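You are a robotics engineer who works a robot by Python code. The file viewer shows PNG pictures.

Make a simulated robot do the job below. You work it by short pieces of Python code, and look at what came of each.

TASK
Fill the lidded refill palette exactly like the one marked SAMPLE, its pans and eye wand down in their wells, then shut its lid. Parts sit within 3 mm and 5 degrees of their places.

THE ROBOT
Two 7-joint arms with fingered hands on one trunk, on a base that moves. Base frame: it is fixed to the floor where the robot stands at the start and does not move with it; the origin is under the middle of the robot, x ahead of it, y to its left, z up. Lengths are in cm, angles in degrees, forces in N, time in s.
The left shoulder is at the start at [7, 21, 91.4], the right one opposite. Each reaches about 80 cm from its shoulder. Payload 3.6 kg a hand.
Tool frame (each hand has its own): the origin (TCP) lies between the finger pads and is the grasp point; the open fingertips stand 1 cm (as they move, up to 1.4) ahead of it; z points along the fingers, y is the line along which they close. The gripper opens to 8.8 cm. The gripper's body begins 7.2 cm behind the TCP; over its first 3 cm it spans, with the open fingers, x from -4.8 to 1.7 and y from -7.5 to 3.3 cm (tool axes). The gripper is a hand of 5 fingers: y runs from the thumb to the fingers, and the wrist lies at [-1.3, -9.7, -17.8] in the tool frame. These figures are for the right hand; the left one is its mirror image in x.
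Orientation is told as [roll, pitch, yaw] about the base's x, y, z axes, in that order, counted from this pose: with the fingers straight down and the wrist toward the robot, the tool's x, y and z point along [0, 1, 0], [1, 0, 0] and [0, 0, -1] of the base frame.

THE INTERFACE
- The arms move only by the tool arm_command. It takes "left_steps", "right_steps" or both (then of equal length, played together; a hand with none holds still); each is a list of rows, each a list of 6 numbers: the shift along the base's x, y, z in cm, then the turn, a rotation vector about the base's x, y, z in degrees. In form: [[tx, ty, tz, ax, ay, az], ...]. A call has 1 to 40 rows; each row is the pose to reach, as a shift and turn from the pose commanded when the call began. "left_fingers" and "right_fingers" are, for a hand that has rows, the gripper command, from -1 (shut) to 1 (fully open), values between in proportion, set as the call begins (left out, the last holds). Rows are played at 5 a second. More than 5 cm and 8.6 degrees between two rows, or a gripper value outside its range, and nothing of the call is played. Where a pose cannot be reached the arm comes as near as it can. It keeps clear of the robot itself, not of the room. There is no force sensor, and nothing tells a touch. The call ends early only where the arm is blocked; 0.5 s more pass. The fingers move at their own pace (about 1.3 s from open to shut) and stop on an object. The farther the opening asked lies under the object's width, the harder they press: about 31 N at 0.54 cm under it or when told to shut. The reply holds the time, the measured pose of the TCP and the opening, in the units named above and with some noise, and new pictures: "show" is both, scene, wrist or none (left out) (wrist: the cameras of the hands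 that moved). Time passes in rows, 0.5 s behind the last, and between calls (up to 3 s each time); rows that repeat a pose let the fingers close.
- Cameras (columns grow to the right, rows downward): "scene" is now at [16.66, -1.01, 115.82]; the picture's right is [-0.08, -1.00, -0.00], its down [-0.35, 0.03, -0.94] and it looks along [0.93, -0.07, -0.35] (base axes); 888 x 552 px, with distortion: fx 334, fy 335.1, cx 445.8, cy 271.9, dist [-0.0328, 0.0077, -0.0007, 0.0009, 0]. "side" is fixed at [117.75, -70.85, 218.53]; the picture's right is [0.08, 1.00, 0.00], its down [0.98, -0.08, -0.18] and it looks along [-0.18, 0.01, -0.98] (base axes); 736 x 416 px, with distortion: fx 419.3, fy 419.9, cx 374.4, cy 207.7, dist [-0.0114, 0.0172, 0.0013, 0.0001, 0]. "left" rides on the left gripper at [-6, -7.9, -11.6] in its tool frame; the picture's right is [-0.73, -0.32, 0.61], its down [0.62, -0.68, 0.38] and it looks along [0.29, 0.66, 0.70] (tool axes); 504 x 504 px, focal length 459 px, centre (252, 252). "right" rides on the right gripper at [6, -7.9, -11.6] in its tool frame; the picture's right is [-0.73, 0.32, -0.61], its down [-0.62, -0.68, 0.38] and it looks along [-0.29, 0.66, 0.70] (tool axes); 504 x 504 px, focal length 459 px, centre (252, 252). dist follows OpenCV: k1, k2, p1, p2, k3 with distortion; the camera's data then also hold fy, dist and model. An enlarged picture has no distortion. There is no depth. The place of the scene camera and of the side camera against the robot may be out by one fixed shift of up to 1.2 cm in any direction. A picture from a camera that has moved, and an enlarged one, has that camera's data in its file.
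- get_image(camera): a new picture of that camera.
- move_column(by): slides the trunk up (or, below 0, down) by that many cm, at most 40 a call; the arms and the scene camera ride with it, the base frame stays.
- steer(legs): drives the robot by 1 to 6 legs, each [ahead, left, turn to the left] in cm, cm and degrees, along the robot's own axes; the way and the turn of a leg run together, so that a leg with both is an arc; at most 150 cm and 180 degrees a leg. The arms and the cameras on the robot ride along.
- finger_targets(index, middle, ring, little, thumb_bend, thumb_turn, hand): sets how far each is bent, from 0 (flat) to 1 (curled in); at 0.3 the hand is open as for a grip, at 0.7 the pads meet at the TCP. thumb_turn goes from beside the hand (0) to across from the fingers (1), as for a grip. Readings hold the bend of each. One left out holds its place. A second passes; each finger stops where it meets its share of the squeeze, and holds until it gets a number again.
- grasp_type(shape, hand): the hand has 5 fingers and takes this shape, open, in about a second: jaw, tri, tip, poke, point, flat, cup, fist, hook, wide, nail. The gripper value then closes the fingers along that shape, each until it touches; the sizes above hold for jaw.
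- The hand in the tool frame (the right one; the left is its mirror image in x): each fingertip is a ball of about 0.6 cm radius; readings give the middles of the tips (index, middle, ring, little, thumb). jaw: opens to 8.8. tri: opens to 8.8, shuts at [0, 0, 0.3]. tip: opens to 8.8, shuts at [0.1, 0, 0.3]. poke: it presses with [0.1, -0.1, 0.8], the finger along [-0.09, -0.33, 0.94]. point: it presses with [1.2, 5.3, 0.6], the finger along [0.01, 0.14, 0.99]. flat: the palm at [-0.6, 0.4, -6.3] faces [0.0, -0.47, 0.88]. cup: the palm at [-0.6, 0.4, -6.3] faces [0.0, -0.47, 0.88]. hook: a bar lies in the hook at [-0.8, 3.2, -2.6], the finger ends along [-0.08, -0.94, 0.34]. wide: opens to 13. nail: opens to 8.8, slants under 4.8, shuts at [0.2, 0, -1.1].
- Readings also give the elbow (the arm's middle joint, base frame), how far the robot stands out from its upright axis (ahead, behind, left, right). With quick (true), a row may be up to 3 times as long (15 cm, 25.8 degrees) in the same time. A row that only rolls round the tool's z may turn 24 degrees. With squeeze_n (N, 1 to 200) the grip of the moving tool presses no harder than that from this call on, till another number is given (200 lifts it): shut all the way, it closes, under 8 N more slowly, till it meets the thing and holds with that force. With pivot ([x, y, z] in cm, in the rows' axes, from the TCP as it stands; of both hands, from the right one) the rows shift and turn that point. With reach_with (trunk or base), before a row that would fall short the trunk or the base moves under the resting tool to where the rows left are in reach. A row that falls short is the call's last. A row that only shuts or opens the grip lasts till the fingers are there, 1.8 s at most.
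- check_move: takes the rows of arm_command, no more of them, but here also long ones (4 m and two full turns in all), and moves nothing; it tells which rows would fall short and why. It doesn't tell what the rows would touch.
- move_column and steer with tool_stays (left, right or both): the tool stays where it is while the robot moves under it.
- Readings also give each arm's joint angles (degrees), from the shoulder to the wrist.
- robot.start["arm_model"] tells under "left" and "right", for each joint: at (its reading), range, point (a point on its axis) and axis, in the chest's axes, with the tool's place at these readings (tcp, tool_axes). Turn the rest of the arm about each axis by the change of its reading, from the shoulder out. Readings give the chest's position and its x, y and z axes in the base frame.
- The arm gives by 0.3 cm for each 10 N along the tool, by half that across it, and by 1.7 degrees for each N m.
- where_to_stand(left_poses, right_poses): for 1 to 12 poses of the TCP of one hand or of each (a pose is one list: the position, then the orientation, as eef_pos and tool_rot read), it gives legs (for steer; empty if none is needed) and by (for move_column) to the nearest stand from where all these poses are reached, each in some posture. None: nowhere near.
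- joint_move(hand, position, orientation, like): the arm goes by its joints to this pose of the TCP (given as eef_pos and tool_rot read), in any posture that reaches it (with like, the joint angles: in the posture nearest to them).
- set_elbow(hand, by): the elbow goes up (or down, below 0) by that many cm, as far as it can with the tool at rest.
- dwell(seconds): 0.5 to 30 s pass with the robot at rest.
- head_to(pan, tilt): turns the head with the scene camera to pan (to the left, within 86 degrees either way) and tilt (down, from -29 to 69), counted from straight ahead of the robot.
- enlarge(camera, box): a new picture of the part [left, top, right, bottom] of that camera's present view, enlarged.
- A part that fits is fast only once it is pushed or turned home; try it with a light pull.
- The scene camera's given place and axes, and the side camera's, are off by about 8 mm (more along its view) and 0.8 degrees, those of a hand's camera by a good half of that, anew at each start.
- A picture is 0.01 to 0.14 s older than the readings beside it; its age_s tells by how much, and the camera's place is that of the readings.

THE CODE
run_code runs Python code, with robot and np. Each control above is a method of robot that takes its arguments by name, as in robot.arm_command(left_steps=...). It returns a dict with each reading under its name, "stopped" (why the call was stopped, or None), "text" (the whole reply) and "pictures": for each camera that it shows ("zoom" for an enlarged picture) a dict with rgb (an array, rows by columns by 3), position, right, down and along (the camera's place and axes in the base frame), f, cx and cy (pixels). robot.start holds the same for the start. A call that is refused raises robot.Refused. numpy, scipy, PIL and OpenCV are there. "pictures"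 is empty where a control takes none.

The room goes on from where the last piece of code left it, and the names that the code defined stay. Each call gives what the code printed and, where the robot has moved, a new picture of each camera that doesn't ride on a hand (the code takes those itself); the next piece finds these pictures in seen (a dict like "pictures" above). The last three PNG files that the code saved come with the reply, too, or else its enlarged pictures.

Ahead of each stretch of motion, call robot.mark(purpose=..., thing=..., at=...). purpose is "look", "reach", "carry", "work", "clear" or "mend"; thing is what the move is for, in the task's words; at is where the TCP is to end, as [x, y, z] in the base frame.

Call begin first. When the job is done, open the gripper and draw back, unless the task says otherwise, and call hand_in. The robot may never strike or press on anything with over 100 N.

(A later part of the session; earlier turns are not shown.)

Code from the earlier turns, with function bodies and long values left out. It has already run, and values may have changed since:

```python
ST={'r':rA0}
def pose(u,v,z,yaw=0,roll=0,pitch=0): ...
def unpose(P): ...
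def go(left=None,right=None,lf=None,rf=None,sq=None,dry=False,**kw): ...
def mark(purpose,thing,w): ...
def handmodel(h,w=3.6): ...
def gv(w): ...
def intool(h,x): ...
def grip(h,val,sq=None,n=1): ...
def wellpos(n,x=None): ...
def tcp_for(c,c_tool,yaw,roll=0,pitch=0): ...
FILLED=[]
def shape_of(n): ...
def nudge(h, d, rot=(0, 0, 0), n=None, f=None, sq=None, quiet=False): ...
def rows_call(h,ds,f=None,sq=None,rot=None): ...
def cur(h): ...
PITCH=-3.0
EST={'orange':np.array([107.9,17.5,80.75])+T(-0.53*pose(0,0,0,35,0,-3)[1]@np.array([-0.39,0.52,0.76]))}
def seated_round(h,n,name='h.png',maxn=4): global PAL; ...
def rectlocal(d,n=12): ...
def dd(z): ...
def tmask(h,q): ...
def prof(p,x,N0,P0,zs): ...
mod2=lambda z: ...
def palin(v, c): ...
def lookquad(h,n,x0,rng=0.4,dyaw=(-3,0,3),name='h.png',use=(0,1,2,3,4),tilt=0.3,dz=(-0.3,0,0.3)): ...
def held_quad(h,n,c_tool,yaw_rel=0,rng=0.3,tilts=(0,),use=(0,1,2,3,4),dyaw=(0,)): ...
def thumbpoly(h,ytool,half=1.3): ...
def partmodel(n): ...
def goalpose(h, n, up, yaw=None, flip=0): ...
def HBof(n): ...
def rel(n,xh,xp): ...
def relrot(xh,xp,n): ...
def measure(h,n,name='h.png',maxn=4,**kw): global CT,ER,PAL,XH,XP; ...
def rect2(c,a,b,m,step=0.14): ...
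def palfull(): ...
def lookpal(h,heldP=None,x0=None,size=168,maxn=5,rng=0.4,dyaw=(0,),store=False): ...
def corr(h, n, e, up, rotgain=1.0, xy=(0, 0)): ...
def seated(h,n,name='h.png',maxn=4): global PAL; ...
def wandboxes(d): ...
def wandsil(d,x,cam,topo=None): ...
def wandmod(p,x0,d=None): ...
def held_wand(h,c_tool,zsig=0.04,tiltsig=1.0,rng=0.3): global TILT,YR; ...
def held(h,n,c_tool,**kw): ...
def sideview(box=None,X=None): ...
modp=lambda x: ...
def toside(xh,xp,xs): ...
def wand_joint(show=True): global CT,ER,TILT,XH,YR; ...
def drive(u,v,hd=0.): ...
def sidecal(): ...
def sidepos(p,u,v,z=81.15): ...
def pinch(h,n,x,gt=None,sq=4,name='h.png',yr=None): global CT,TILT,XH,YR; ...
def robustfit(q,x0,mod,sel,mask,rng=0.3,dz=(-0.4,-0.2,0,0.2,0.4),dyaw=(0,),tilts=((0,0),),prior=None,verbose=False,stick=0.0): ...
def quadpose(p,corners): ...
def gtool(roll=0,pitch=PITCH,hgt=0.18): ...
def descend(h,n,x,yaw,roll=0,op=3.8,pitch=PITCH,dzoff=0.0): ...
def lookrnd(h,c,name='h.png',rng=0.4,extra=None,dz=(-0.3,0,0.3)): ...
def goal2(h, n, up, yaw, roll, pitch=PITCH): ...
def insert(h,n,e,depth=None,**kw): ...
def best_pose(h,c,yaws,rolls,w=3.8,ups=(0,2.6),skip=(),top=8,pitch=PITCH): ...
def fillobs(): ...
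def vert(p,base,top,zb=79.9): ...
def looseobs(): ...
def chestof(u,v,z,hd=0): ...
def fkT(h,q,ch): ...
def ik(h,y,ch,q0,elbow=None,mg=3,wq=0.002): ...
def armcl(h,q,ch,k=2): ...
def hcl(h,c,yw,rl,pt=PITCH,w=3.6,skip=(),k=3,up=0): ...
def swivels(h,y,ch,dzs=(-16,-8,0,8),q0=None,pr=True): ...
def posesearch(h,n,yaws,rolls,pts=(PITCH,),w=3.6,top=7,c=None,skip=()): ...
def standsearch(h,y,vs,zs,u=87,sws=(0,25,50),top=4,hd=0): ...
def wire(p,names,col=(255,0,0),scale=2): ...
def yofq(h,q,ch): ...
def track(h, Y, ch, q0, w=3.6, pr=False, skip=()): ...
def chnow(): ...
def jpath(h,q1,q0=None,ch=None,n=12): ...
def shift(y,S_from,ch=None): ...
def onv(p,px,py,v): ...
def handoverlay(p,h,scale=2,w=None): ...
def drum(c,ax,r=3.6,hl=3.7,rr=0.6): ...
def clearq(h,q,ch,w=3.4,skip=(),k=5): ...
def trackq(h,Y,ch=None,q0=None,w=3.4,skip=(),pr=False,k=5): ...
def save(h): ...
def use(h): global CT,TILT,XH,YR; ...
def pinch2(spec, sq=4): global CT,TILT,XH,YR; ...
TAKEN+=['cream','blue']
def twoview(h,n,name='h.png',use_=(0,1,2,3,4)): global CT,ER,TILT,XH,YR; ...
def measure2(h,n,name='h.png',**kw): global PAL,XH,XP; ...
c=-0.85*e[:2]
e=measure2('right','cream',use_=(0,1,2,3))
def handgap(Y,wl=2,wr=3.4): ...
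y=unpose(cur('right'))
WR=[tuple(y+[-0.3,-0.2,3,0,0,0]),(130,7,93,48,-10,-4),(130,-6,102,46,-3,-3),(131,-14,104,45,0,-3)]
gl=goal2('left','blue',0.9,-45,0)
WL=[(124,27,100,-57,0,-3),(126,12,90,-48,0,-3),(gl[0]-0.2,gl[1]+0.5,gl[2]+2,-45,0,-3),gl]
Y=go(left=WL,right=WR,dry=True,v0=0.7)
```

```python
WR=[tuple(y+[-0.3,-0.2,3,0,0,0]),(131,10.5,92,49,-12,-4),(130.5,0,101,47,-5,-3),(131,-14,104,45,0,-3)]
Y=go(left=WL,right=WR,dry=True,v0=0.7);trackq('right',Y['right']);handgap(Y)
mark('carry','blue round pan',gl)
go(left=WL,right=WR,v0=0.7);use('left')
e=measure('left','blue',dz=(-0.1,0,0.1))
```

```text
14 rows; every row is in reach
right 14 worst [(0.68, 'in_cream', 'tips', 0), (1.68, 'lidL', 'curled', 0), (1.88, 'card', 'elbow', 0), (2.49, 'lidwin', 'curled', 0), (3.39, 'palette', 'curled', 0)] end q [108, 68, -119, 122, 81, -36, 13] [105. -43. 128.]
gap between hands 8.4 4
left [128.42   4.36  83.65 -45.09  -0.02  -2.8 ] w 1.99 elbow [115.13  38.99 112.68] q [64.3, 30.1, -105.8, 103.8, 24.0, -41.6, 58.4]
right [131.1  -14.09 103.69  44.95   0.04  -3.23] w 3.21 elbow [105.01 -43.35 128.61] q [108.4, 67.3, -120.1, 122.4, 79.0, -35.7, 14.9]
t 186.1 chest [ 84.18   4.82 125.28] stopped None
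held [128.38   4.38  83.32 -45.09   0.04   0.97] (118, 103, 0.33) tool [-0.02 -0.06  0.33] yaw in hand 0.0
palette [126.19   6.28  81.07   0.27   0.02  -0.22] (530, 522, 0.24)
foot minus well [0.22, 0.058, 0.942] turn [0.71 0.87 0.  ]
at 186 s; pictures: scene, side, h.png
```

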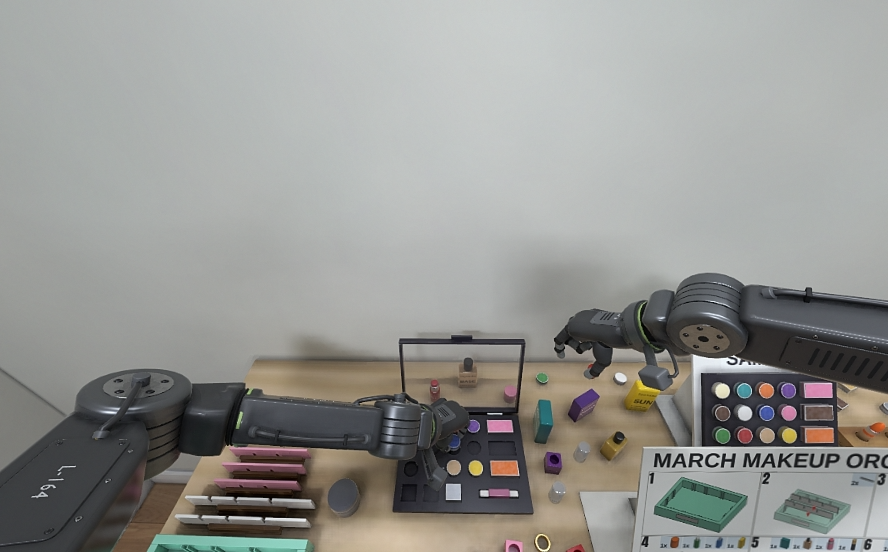

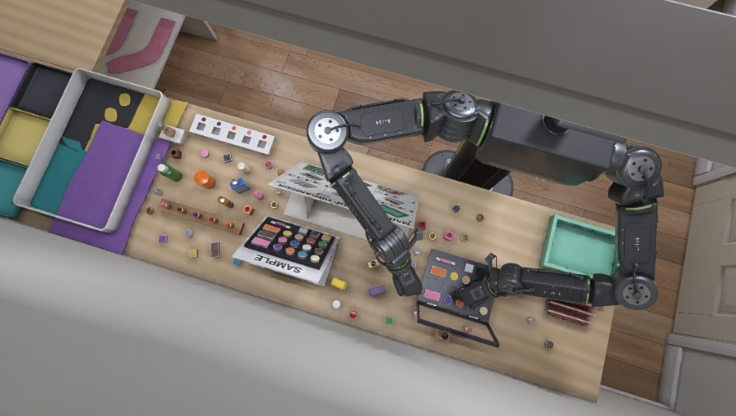

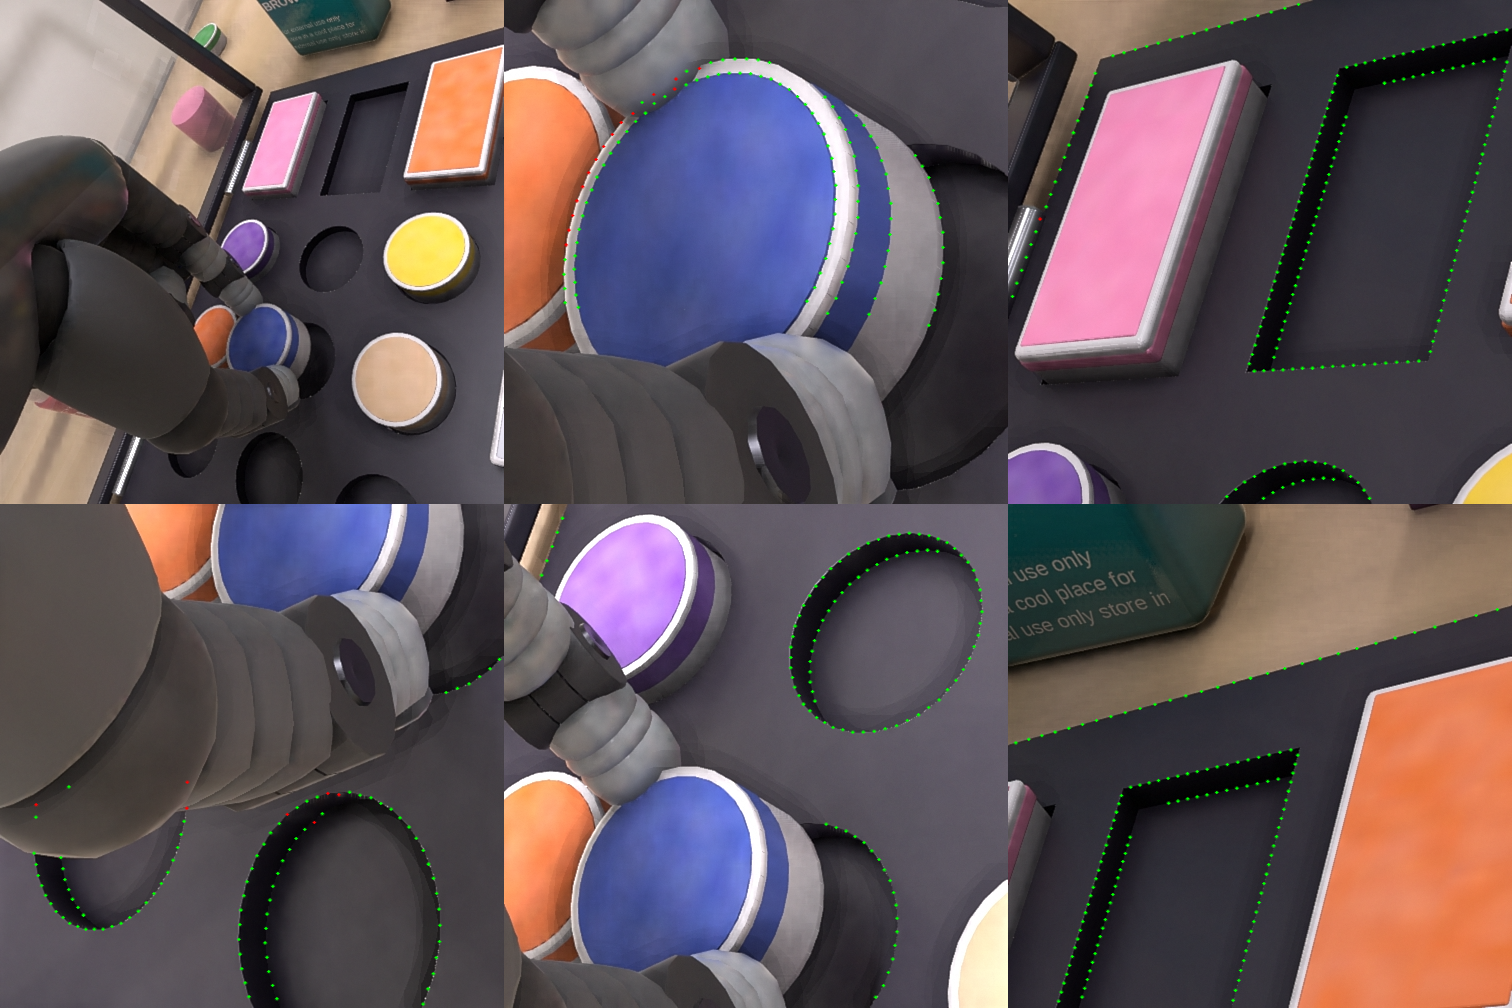

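```python
e=insert('left','blue',e,dz=())
```

```text
t 186.9 left [128.15   4.39  82.85 -45.13   0.26  -3.76] moved [-0.27  0.03 -0.8 ] asked [-0.24 -0.04 -0.82] w 1.99
held [128.13   4.37  82.5  -45.13  -1.73   1.62] (77, 53, 0.44) tool [-0.03 -0.02  0.35] yaw in hand 0.0
palette [126.15   6.33  81.     0.26   0.02  -0.12] (583, 562, 0.23)
foot minus well [-0.032, -0.018, 0.197] turn [-0.08  2.5   0.  ]
t 188.0 left [128.23   4.43  82.39 -45.15   0.29  -3.88] moved [ 0.07  0.04 -0.46] asked [ 0.03  0.01 -0.62] w 1.99
held [128.09   4.44  82.16 -45.15  -2.19   1.46] (44, 34, 0.35) tool [-0.09 -0.12  0.22] yaw in hand 0.0
palette [126.26   6.44  81.11   0.26  -0.    -0.17] (584, 563, 0.22)
foot minus well [-0.185, -0.07, -0.256] turn [-0.5   2.75  0.  ]
at 188 s; pictures: scene, side, z0.png, h.png
```

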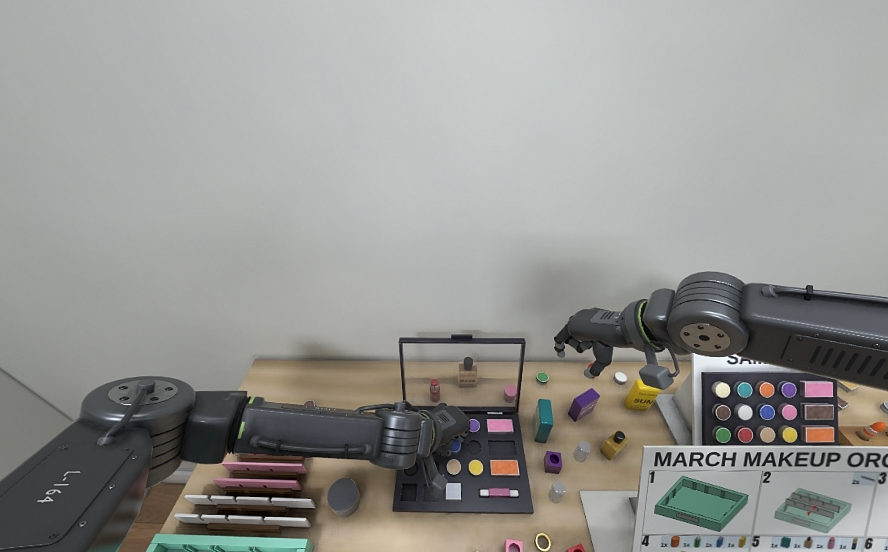

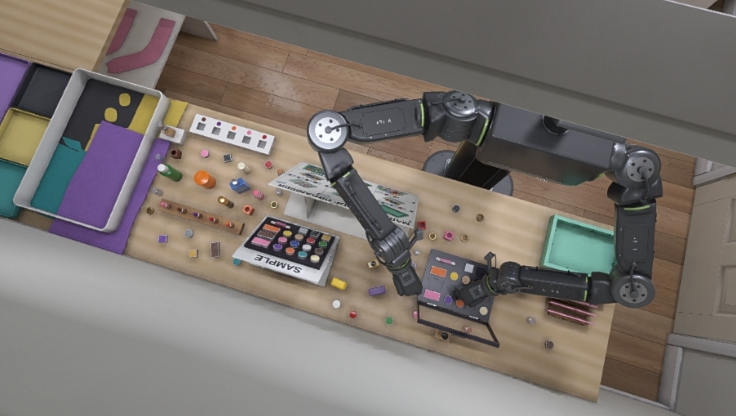

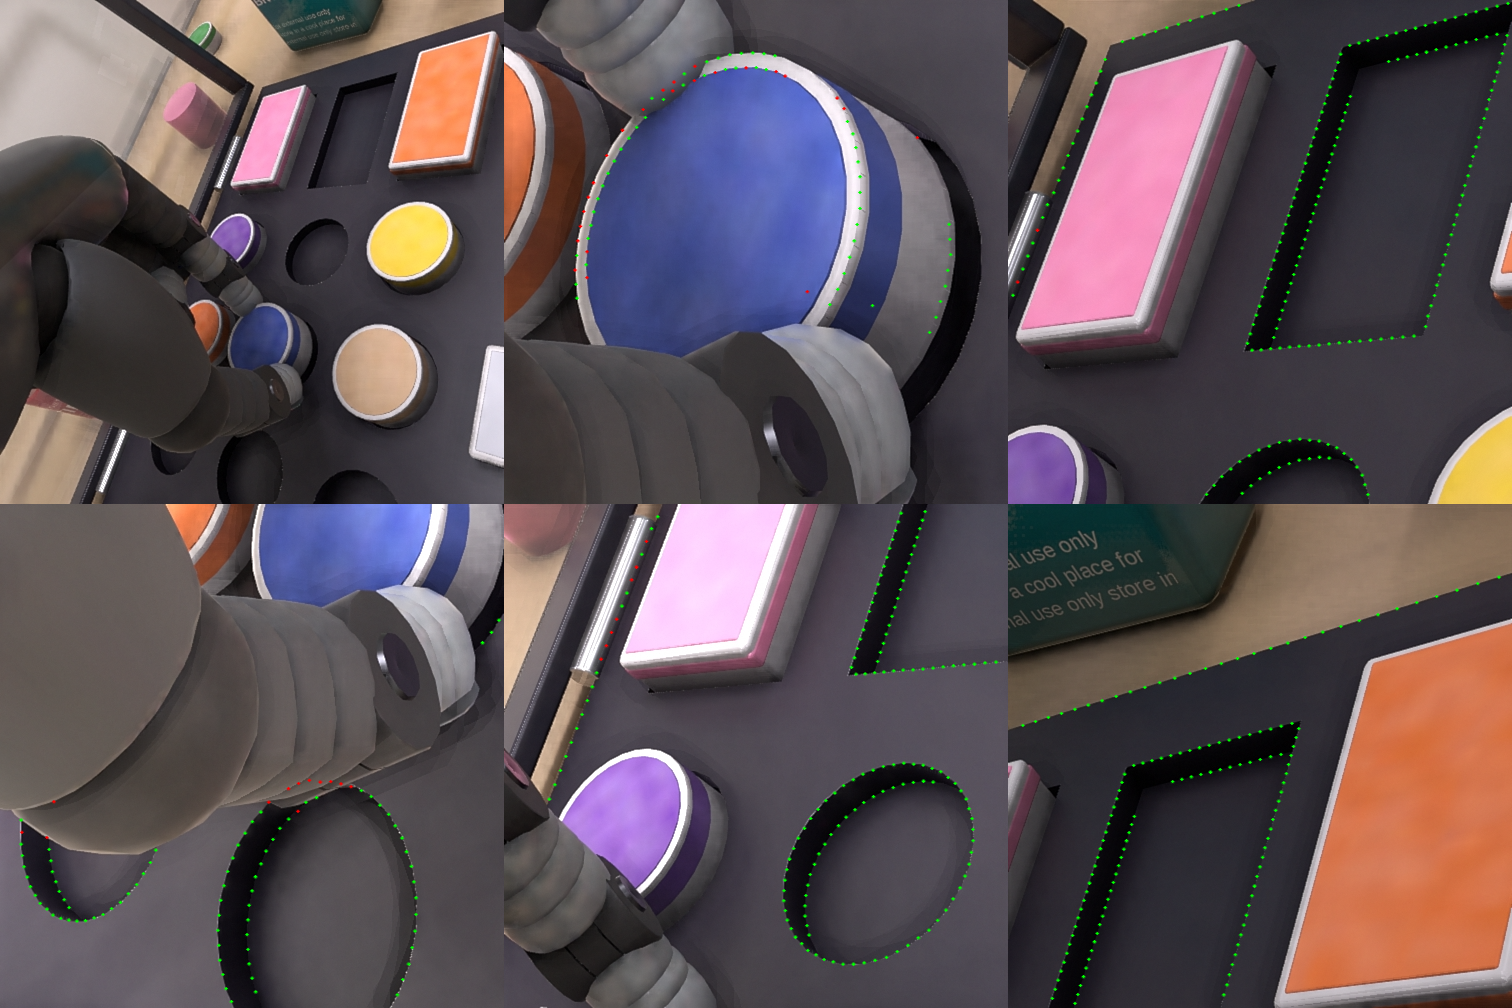

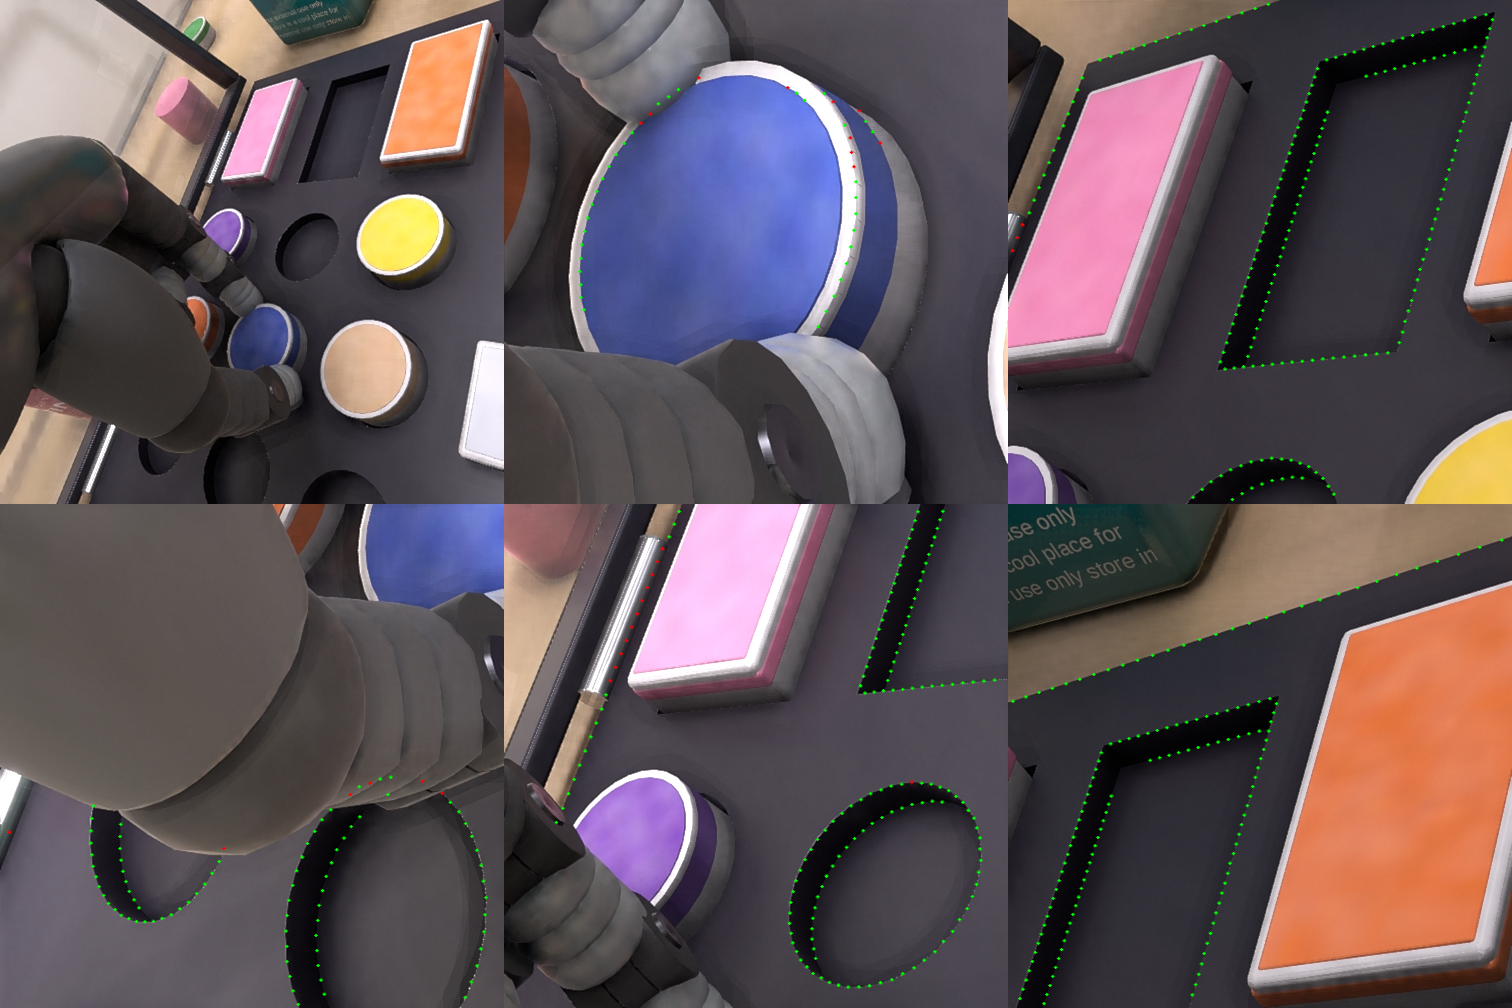

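```python
CT=np.array([-0.02,-0.06,0.33]);TILT=np.zeros(2)
e=measure('left','blue',dz=(-0.1,0,0.1),use=(0,1,2,3))
```

```text
held [128.17   4.43  82.02 -45.15   0.49  -0.71] (106, 86, 0.33) tool [-0.04 -0.07  0.36] yaw in hand 0.0
palette [126.26   6.44  81.11   0.26  -0.    -0.17] (584, 563, 0.22)
foot minus well [-0.032, -0.071, -0.396] turn [-0.16 -0.67  0.  ]
at 188 s; pictures: h.png
```

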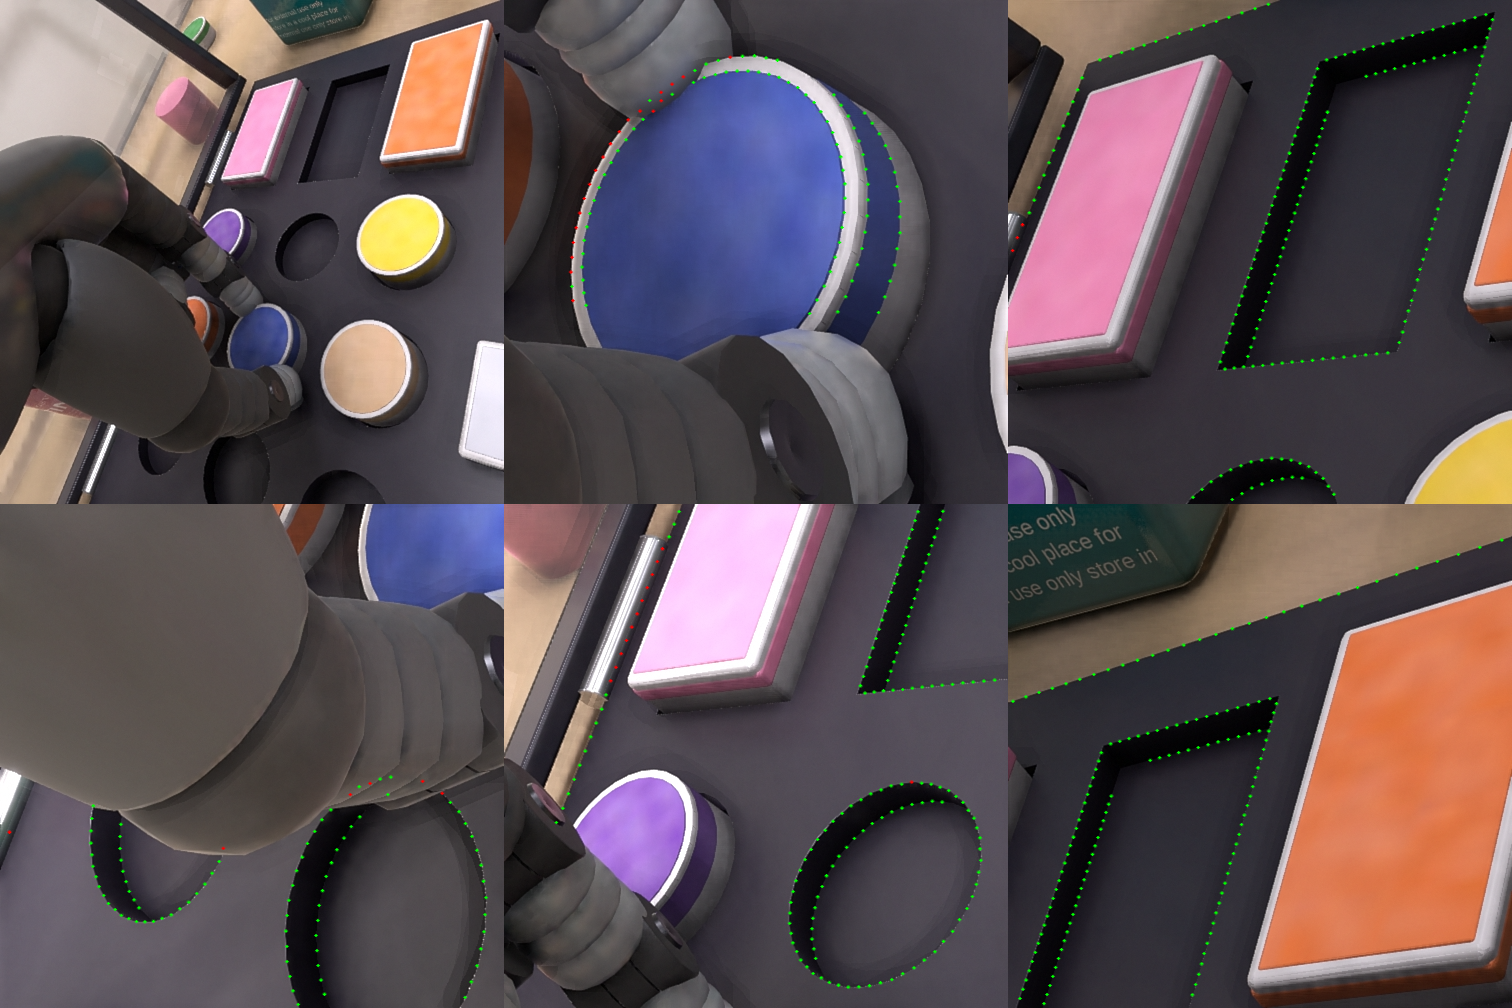

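```python
def insert(h,n,e,depth=None,dz=(-0.08,0,0.08),meas=None,**kw):
    global TILT
    meas=meas or (lambda name,**k:measure(h,n,name=name,dz=dz,**k))
    ytol=1.6 if shape_of(n)=='sq' else 0.9
    g=1.0 if np.abs(ER).max()>0.6 else 0.0
    d,rot=corr(h,n,e,0.13,g);nudge(h,d,rot,n=2);TILT=TILT*(1-g)
    e=meas('z0.png',**kw)
    for it in range(2):
        if np.hypot(*e[:2])<0.1 and abs(ER[2])<ytol: break
        g=0.8 if abs(ER[2])>0.6 else 0.0
        d,rot=corr(h,n,e,min(e[2],0.12),g);d[:2]*=0.85;nudge(h,d,rot,n=1);TILT=TILT*(1-g);e=meas('z0.png',**kw)
    dep=depth or min(0.42,CT[2]+0.07);dzz=e[2]+dep;c=-0.7*e[:2]
    rows_call(h,[(c[0],c[1],-min(max(e[2]-0.05,0),dzz/3)),(c[0],c[1],-dzz*0.66),(c[0],c[1],-dzz)])
    return meas('h.png',use=(0,1,2,3))
mark('clear','blue round pan',unpose(cur('left')))
grip('left',gv(3.2));seated('left','blue');FILLED.append('blue');fillobs()
best_pose('left',EST['brown'],(-50,-35,-20,0),(0,),top=4,skip=('pan_brown',));best_pose('left',wellpos('brown')+[0,0,0.95],(-70,-60,-50,-40),(0,),w=3.3,top=4)
```

```text
t 189.6 w 3.55 tips [0.07, 2.34, 0.42] [-0.02, -2.58, 0.2] [128.12   4.27  82.24 -45.07   0.28  -3.78]
palette [126.09   6.32  80.95   0.33  -0.01  -0.16] (551, 533, 0.22)
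blue top minus well [0.013, -0.065, 0.833] turn [-0.05 -0.22  0.  ] (119, 119, 0.18)
(6.3, -50, 0, [(6.3, 'pinkdiv', 'thumb'), (6.53, 'pinkdiv', 'thumb'), (7.41, 'clear1', 'index')])
(5.78, -35, 0, [(5.78, 'pinkdiv', 'thumb'), (6.03, 'pinkdiv', 'thumb'), (8.13, 'clear1', 'index')])
(5.43, -20, 0, [(5.43, 'pinkdiv', 'thumb'), (5.69, 'pinkdiv', 'thumb'), (7.49, 'clear1', 'thumb')])
(5.25, 0, 0, [(5.25, 'pinkdiv', 'thumb'), (5.52, 'pinkdiv', 'thumb'), (6.51, 'clear1', 'thumb')])
(1.92, -70, 0, [(1.92, 'in_cream', 'tips'), (3.19, 'in_cream', 'tips'), (3.78, 'in_blue', 'index')])
(1.54, -60, 0, [(1.54, 'in_cream', 'tips'), (2.95, 'in_cream', 'tips'), (4.0, 'in_blue', 'index')])
(1.15, -50, 0, [(1.15, 'in_cream', 'tips'), (2.73, 'in_cream', 'tips'), (4.0, 'lidL', 'curled')])
(0.77, -40, 0, [(0.77, 'in_cream', 'tips'), (2.55, 'in_cream', 'tips'), (4.13, 'lidL', 'curled')])
at 190 s; pictures: scene, side, h.png
```

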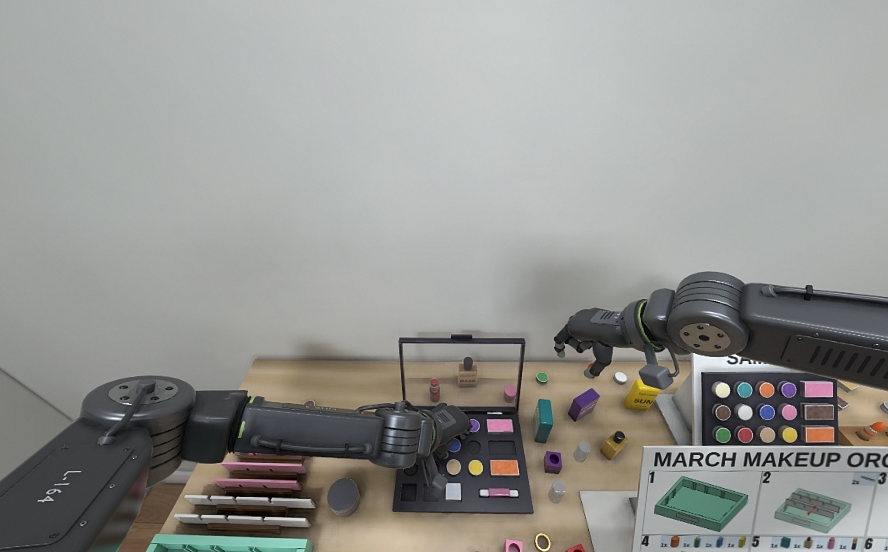

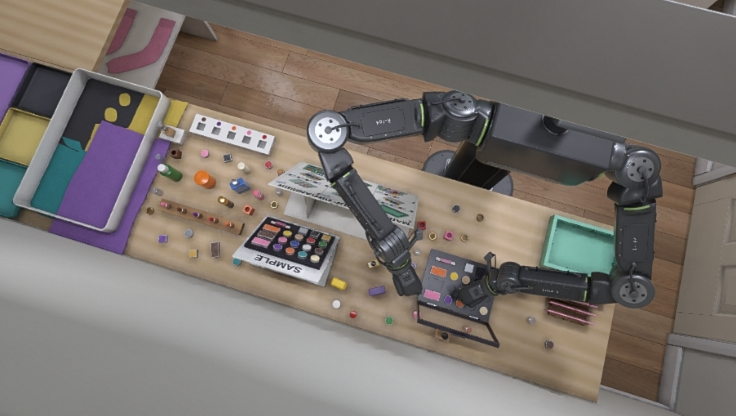

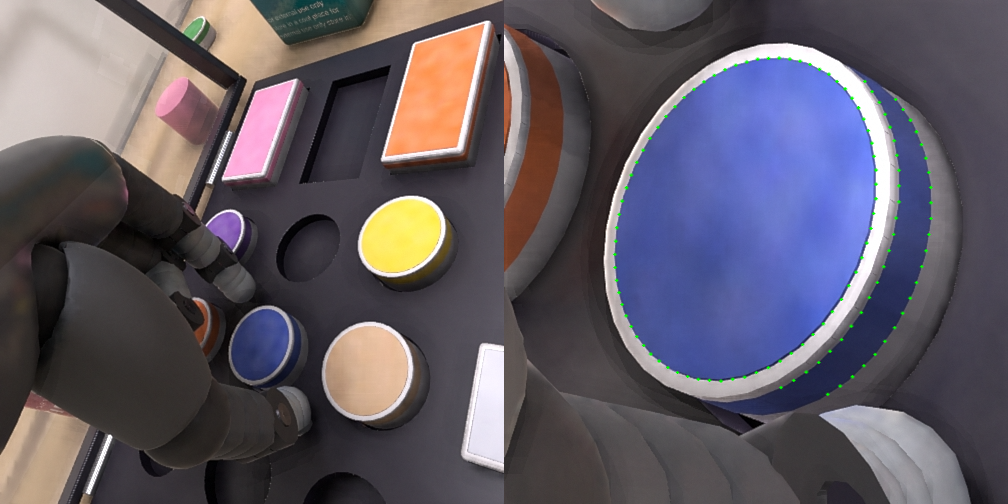

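```python
YW,RL=-45,0;y=unpose(cur('left'))
hv=tcp_for(EST['brown'][:3]+[0,0,2.5],gtool(RL),YW,RL,PITCH)
W=[tuple(y+[0,0.1,2.8,0,0,0]),(128.5,13,88.5,-45,0,-3),(133,28,88,-45,0,-3),hv]
Y=go(left=W,dry=True,v0=0.7);trackq('left',Y['left'],w=3.7,skip=('pan_brown',))
mark('reach','brown round pan',hv)
go(left=W,lf=gv(3.6),v0=0.7)
x,q,s_=lookrnd('left',EST['brown'])
```

```text
14 rows; every row is in reach
9 [133.8  30.1  87.5 -45.    0.   -3. ] [87, 60, -126, 98, 93, -13, -14] 0.01 [(4.81, 'clear1', 'tips'), (5.39, 'pinkdiv', 'tips'), (9.0, 'palette', 'tips')]
left 14 worst [(0.6, 'in_blue', 'tips', 0), (0.96, 'in_tan', 'tips', 0), (1.2, 'in_orange', 'tips', 0), (1.32, 'in_purple', 'tips', 0), (3.0, 'palette', 'curled', 0)] end q [69, 60, -106, 83, 119, -21, -50] [107.  51. 118.]
left [136.11  35.25  83.75 -45.01  -0.16  -3.42] w 3.65 elbow [106.52  51.44 118.17] q [70.1, 60.3, -107.8, 82.7, 122.9, -19.6, -52.9]
t 193.7 chest [ 84.14   4.88 125.14] stopped None
round [135.94  35.    81.25   0.    -0.04  -0.35] (160, 152, 0.27)
at 194 s; pictures: scene, side, h.png
```

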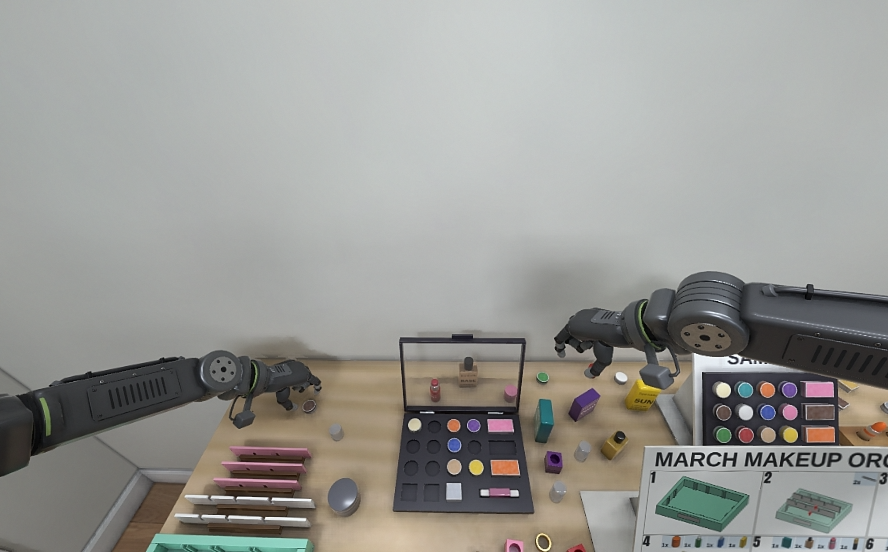

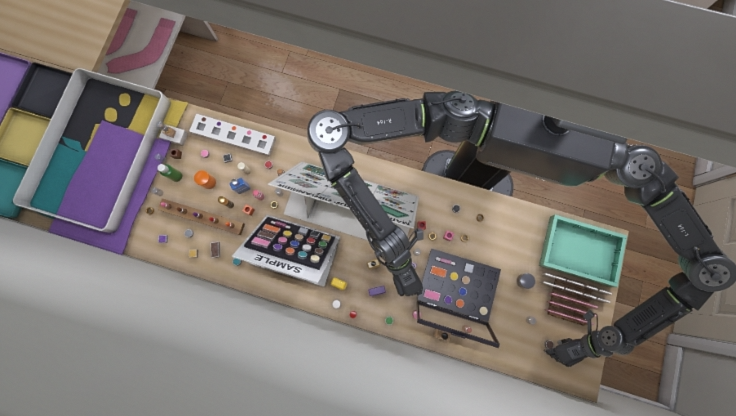

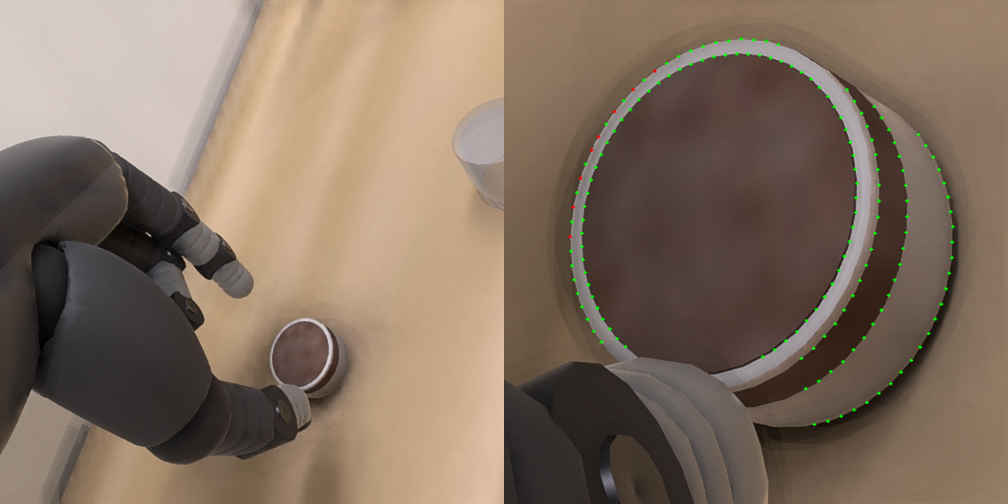

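```python
mark('reach','brown round pan',tcp_for(x[:3],gtool(RL),YW,RL,PITCH))
x,gt=descend('left','brown',x,YW,RL,op=None,dzoff=0.03)
if np.linalg.norm(intool('left',x)[0]-gt)<0.35: pinch('left','brown',x,gt+[0,0,0.02])
```

```text
left [135.79  35.03  81.74 -45.07   0.23  -3.05] w 3.65 elbow [107.15  50.54 117.03] q [66.7, 58.7, -106.3, 80.6, 123.4, -18.4, -54.8]
t 195.0 chest [ 84.14   4.88 125.14] stopped None
round [135.91  35.03  81.19   0.     0.02  -0.44] (175, 166, 0.31)
before [0.08 0.06 0.55] want [ 0.   -0.01  0.32]
t 196.7 left [135.8   35.02  81.57 -45.17   0.22  -2.93] moved [ 0.01 -0.01 -0.17] asked [ 0.12  0.   -0.21] w 1.9
tips [-0.04, 1.53, 0.43] [0.03, -1.86, 0.31]
held [135.76  35.09  81.28 -45.17   0.36  -0.46] (117, 108, 0.3) tool [ 0.02 -0.09  0.29] yaw in hand 0.0
at 197 s; pictures: scene, side, z0.png, h.png
```

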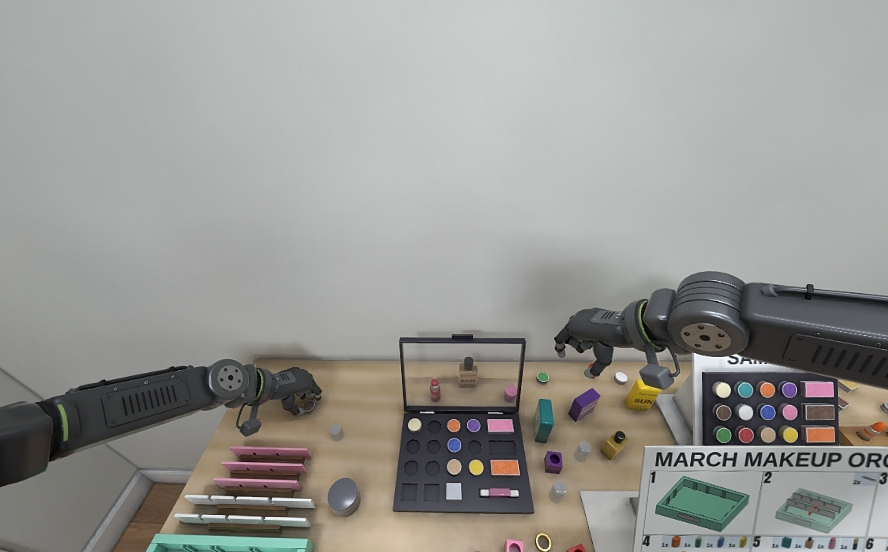

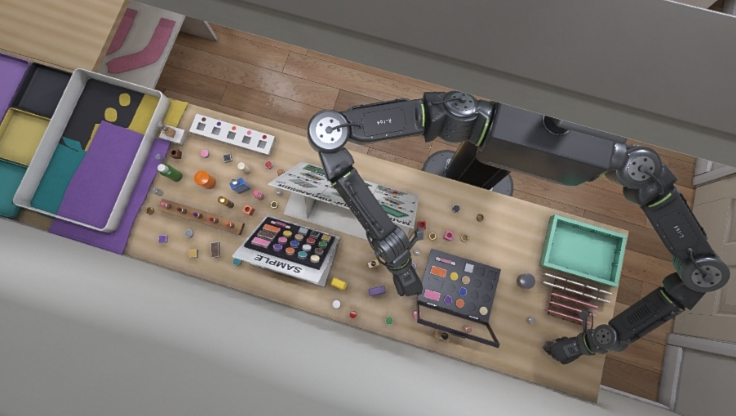

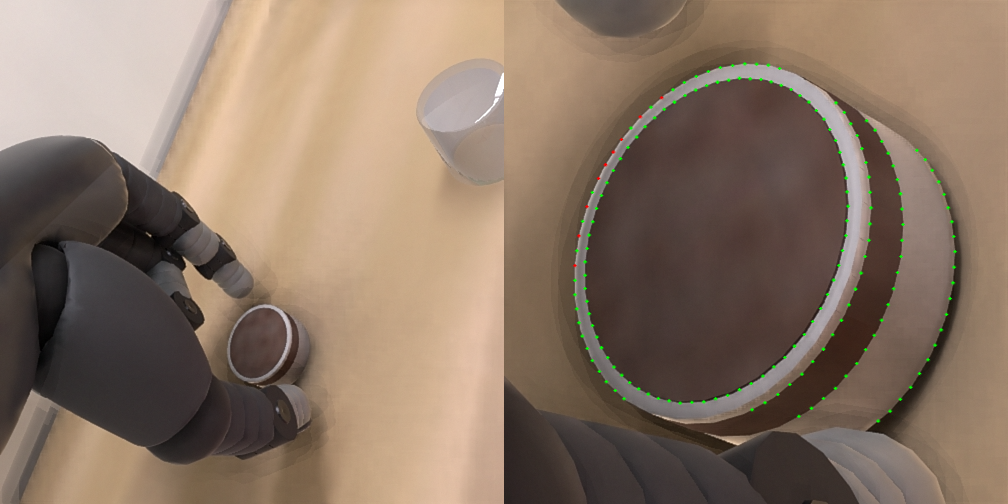

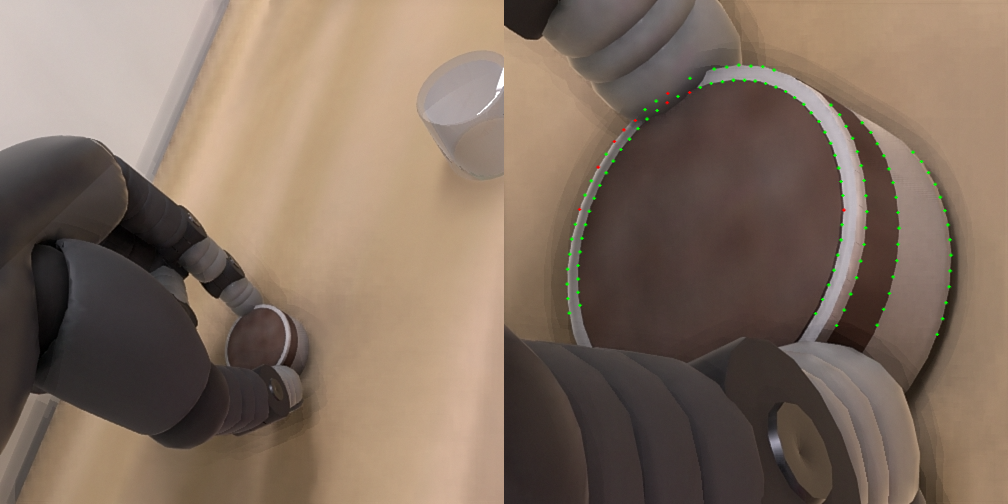

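```python
TAKEN.append('brown');looseobs();y=unpose(cur('left'))
g=goal2('left','brown',0.9,-48,0)
W=[tuple(y+[-0.1,-0.3,2.5,1,0,0]),(133.5,30,88,-35,0,-3),(129.5,18,87.5,-42,0,-3),(g[0],g[1]+0.4,g[2]+1.6,-48,0,-3),g]
Y=go(left=W,dry=True,v0=0.7);qq=trackq('left',Y['left'],w=2)
mark('carry','brown round pan',g)
go(left=W,v0=0.7);TILT=np.zeros(2)
e=measure('left','brown',dz=(-0.1,0,0.1))
```

```text
12 rows; every row is in reach
3 [134.   31.1  87.8 -35.8   0.   -3. ] [76, 64, -110, 101, 66, -20, 14] 0.0 [(5.34, 'clear1', 'tips'), (6.1, 'pinkdiv', 'tips'), (9.0, 'palette', 'tips')]
left 12 worst [(1.7, 'in_cream', 'tips', 11), (3.52, 'palette', 'curled', 11), (3.79, 'clear1', 'tips', 4), (4.17, 'table', 'curled', 0), (4.32, 'lidL', 'curled', 11)] end q [59, 44, -100, 108, 31, -35, 41] [111.  45. 112.]
left [128.13  11.99  83.49 -47.68  -0.2   -2.91] w 2.01 elbow [112.07  45.25 113.84] q [63.5, 43.3, -105.0, 108.0, 28.4, -33.2, 46.8]
t 200.3 chest [ 84.19   4.84 125.33] stopped None
held [128.09  12.08  83.22 -47.68  -0.25  -0.18] (119, 108, 0.31) tool [ 0.03 -0.1   0.26] yaw in hand 0.0
palette [126.19   6.36  81.03   0.28  -0.09  -0.16] (553, 505, 0.28)
foot minus well [-0.023, -0.143, 0.887] turn [-0.21  0.23  0.  ]
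at 200 s; pictures: scene, side, h.png
```

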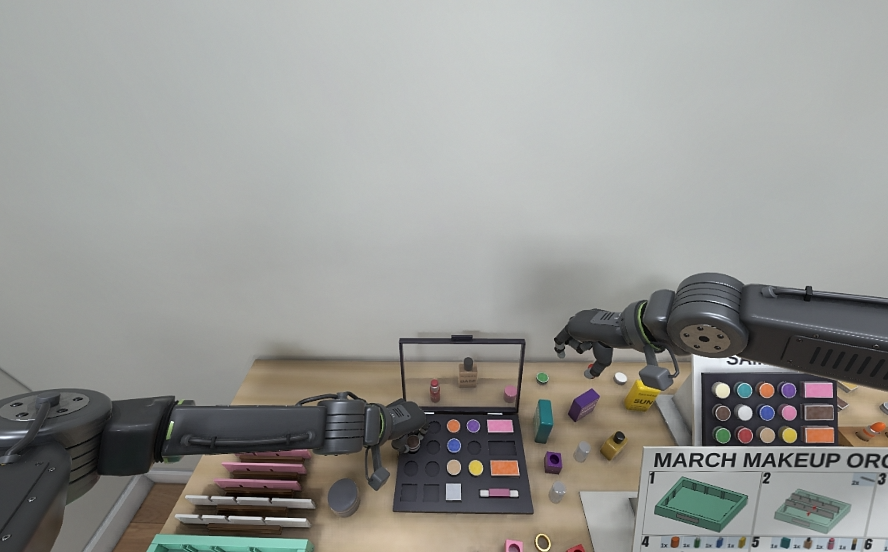

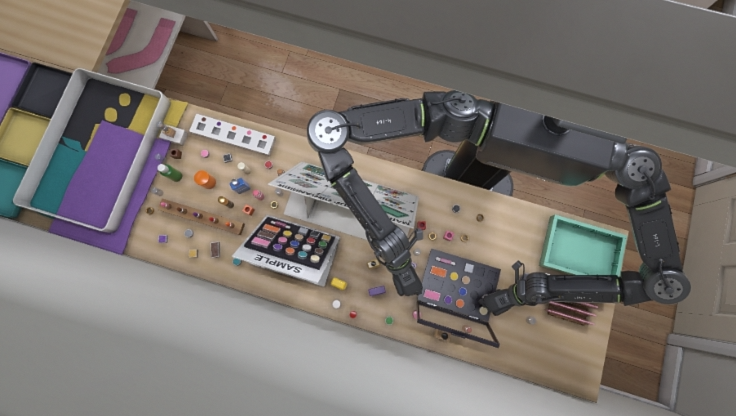

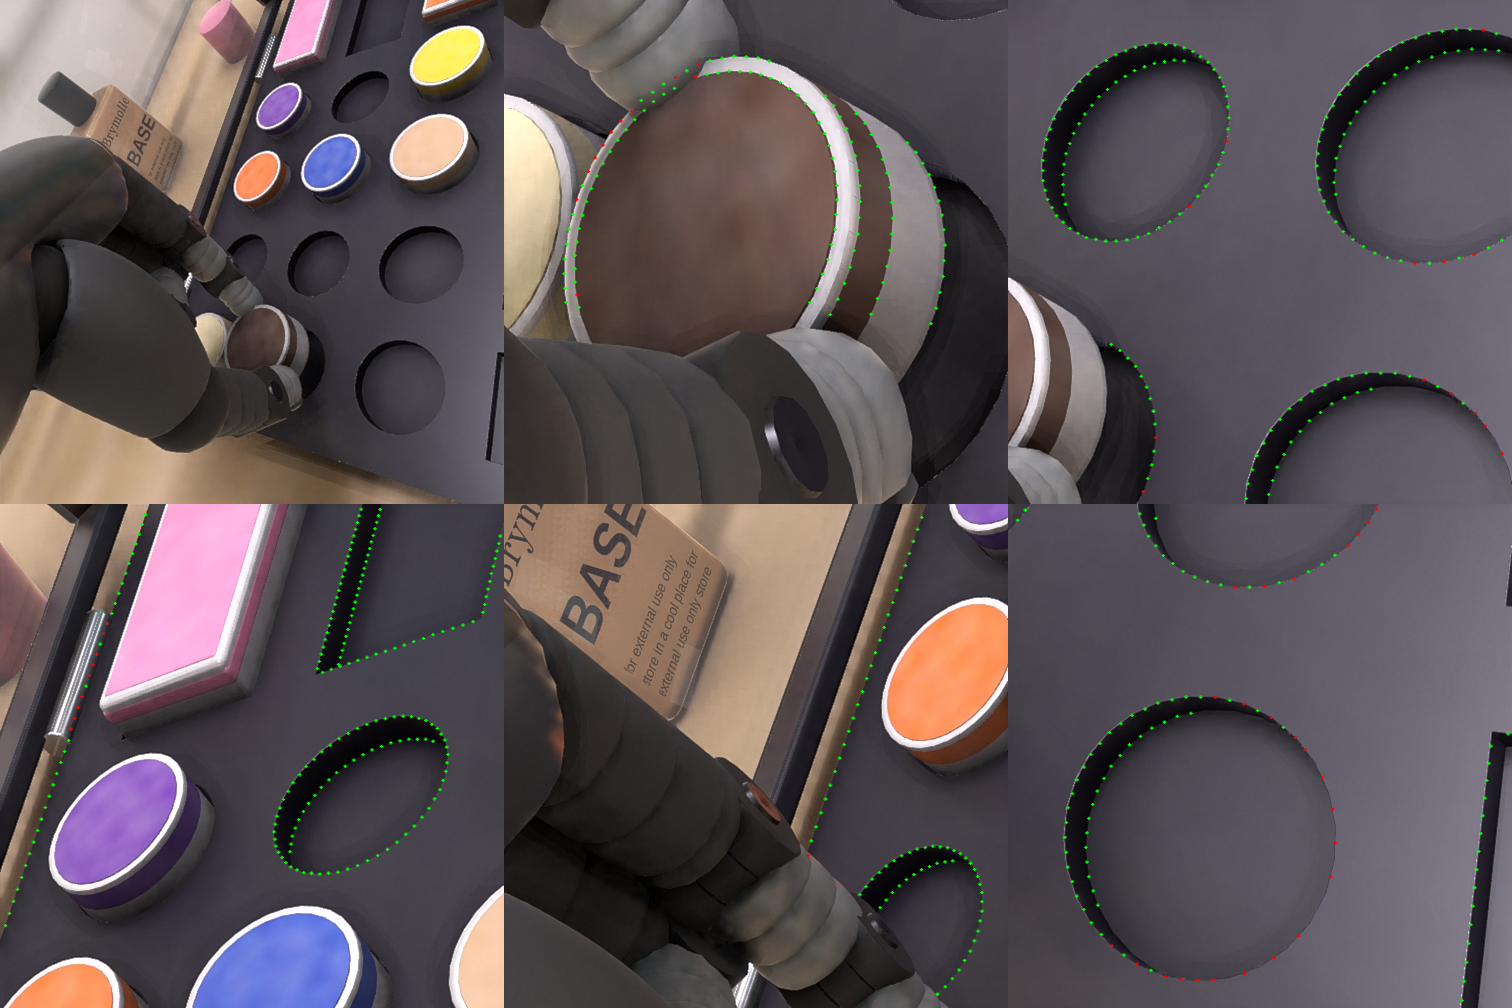

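```python
e=insert('left','brown',e)
```

```text
t 201.4 left [128.23  12.17  82.59 -47.79  -0.09  -2.81] moved [ 0.1   0.18 -0.89] asked [ 0.02  0.14 -0.76] w 2.01
held [128.2   12.26  82.32 -47.79   0.3   -0.13] (117, 99, 0.35) tool [ 0.03 -0.1   0.27] yaw in hand 0.0
palette [126.22   6.28  80.96   0.18   0.03  -0.18] (547, 501, 0.25)
foot minus well [0.057, 0.126, 0.049] turn [ 0.08 -0.12  0.  ]
t 202.0 left [128.19  12.13  82.56 -47.7   -0.2   -2.77] moved [-0.04 -0.04 -0.03] asked [-0.05 -0.11 -0.  ] w 1.96
held [128.1   12.19  82.28 -47.7   -0.91  -0.67] (122, 106, 0.33) tool [-0.03 -0.12  0.28] yaw in hand 0.0
palette [126.19   6.36  80.99   0.25  -0.    -0.09] (532, 487, 0.26)
foot minus well [-0.028, -0.062, -0.014] turn [-1.1   0.31  0.  ]
t 203.0 left [128.12  12.13  82.33 -47.82  -0.25  -2.84] moved [-0.07 -0.   -0.23] asked [ 0.02  0.04 -0.34] w 2.08
held [128.11  12.21  82.03 -47.82  -0.29  -0.12] (104, 85, 0.32) tool [ 0.04 -0.09  0.29] yaw in hand 0.0
palette [126.18   6.36  81.02   0.14  -0.05  -0.07] (478, 443, 0.26)
foot minus well [-0.012, -0.013, -0.284] turn [-0.24  0.2   0.  ]
at 203 s; pictures: scene, side, z0.png, h.png
```

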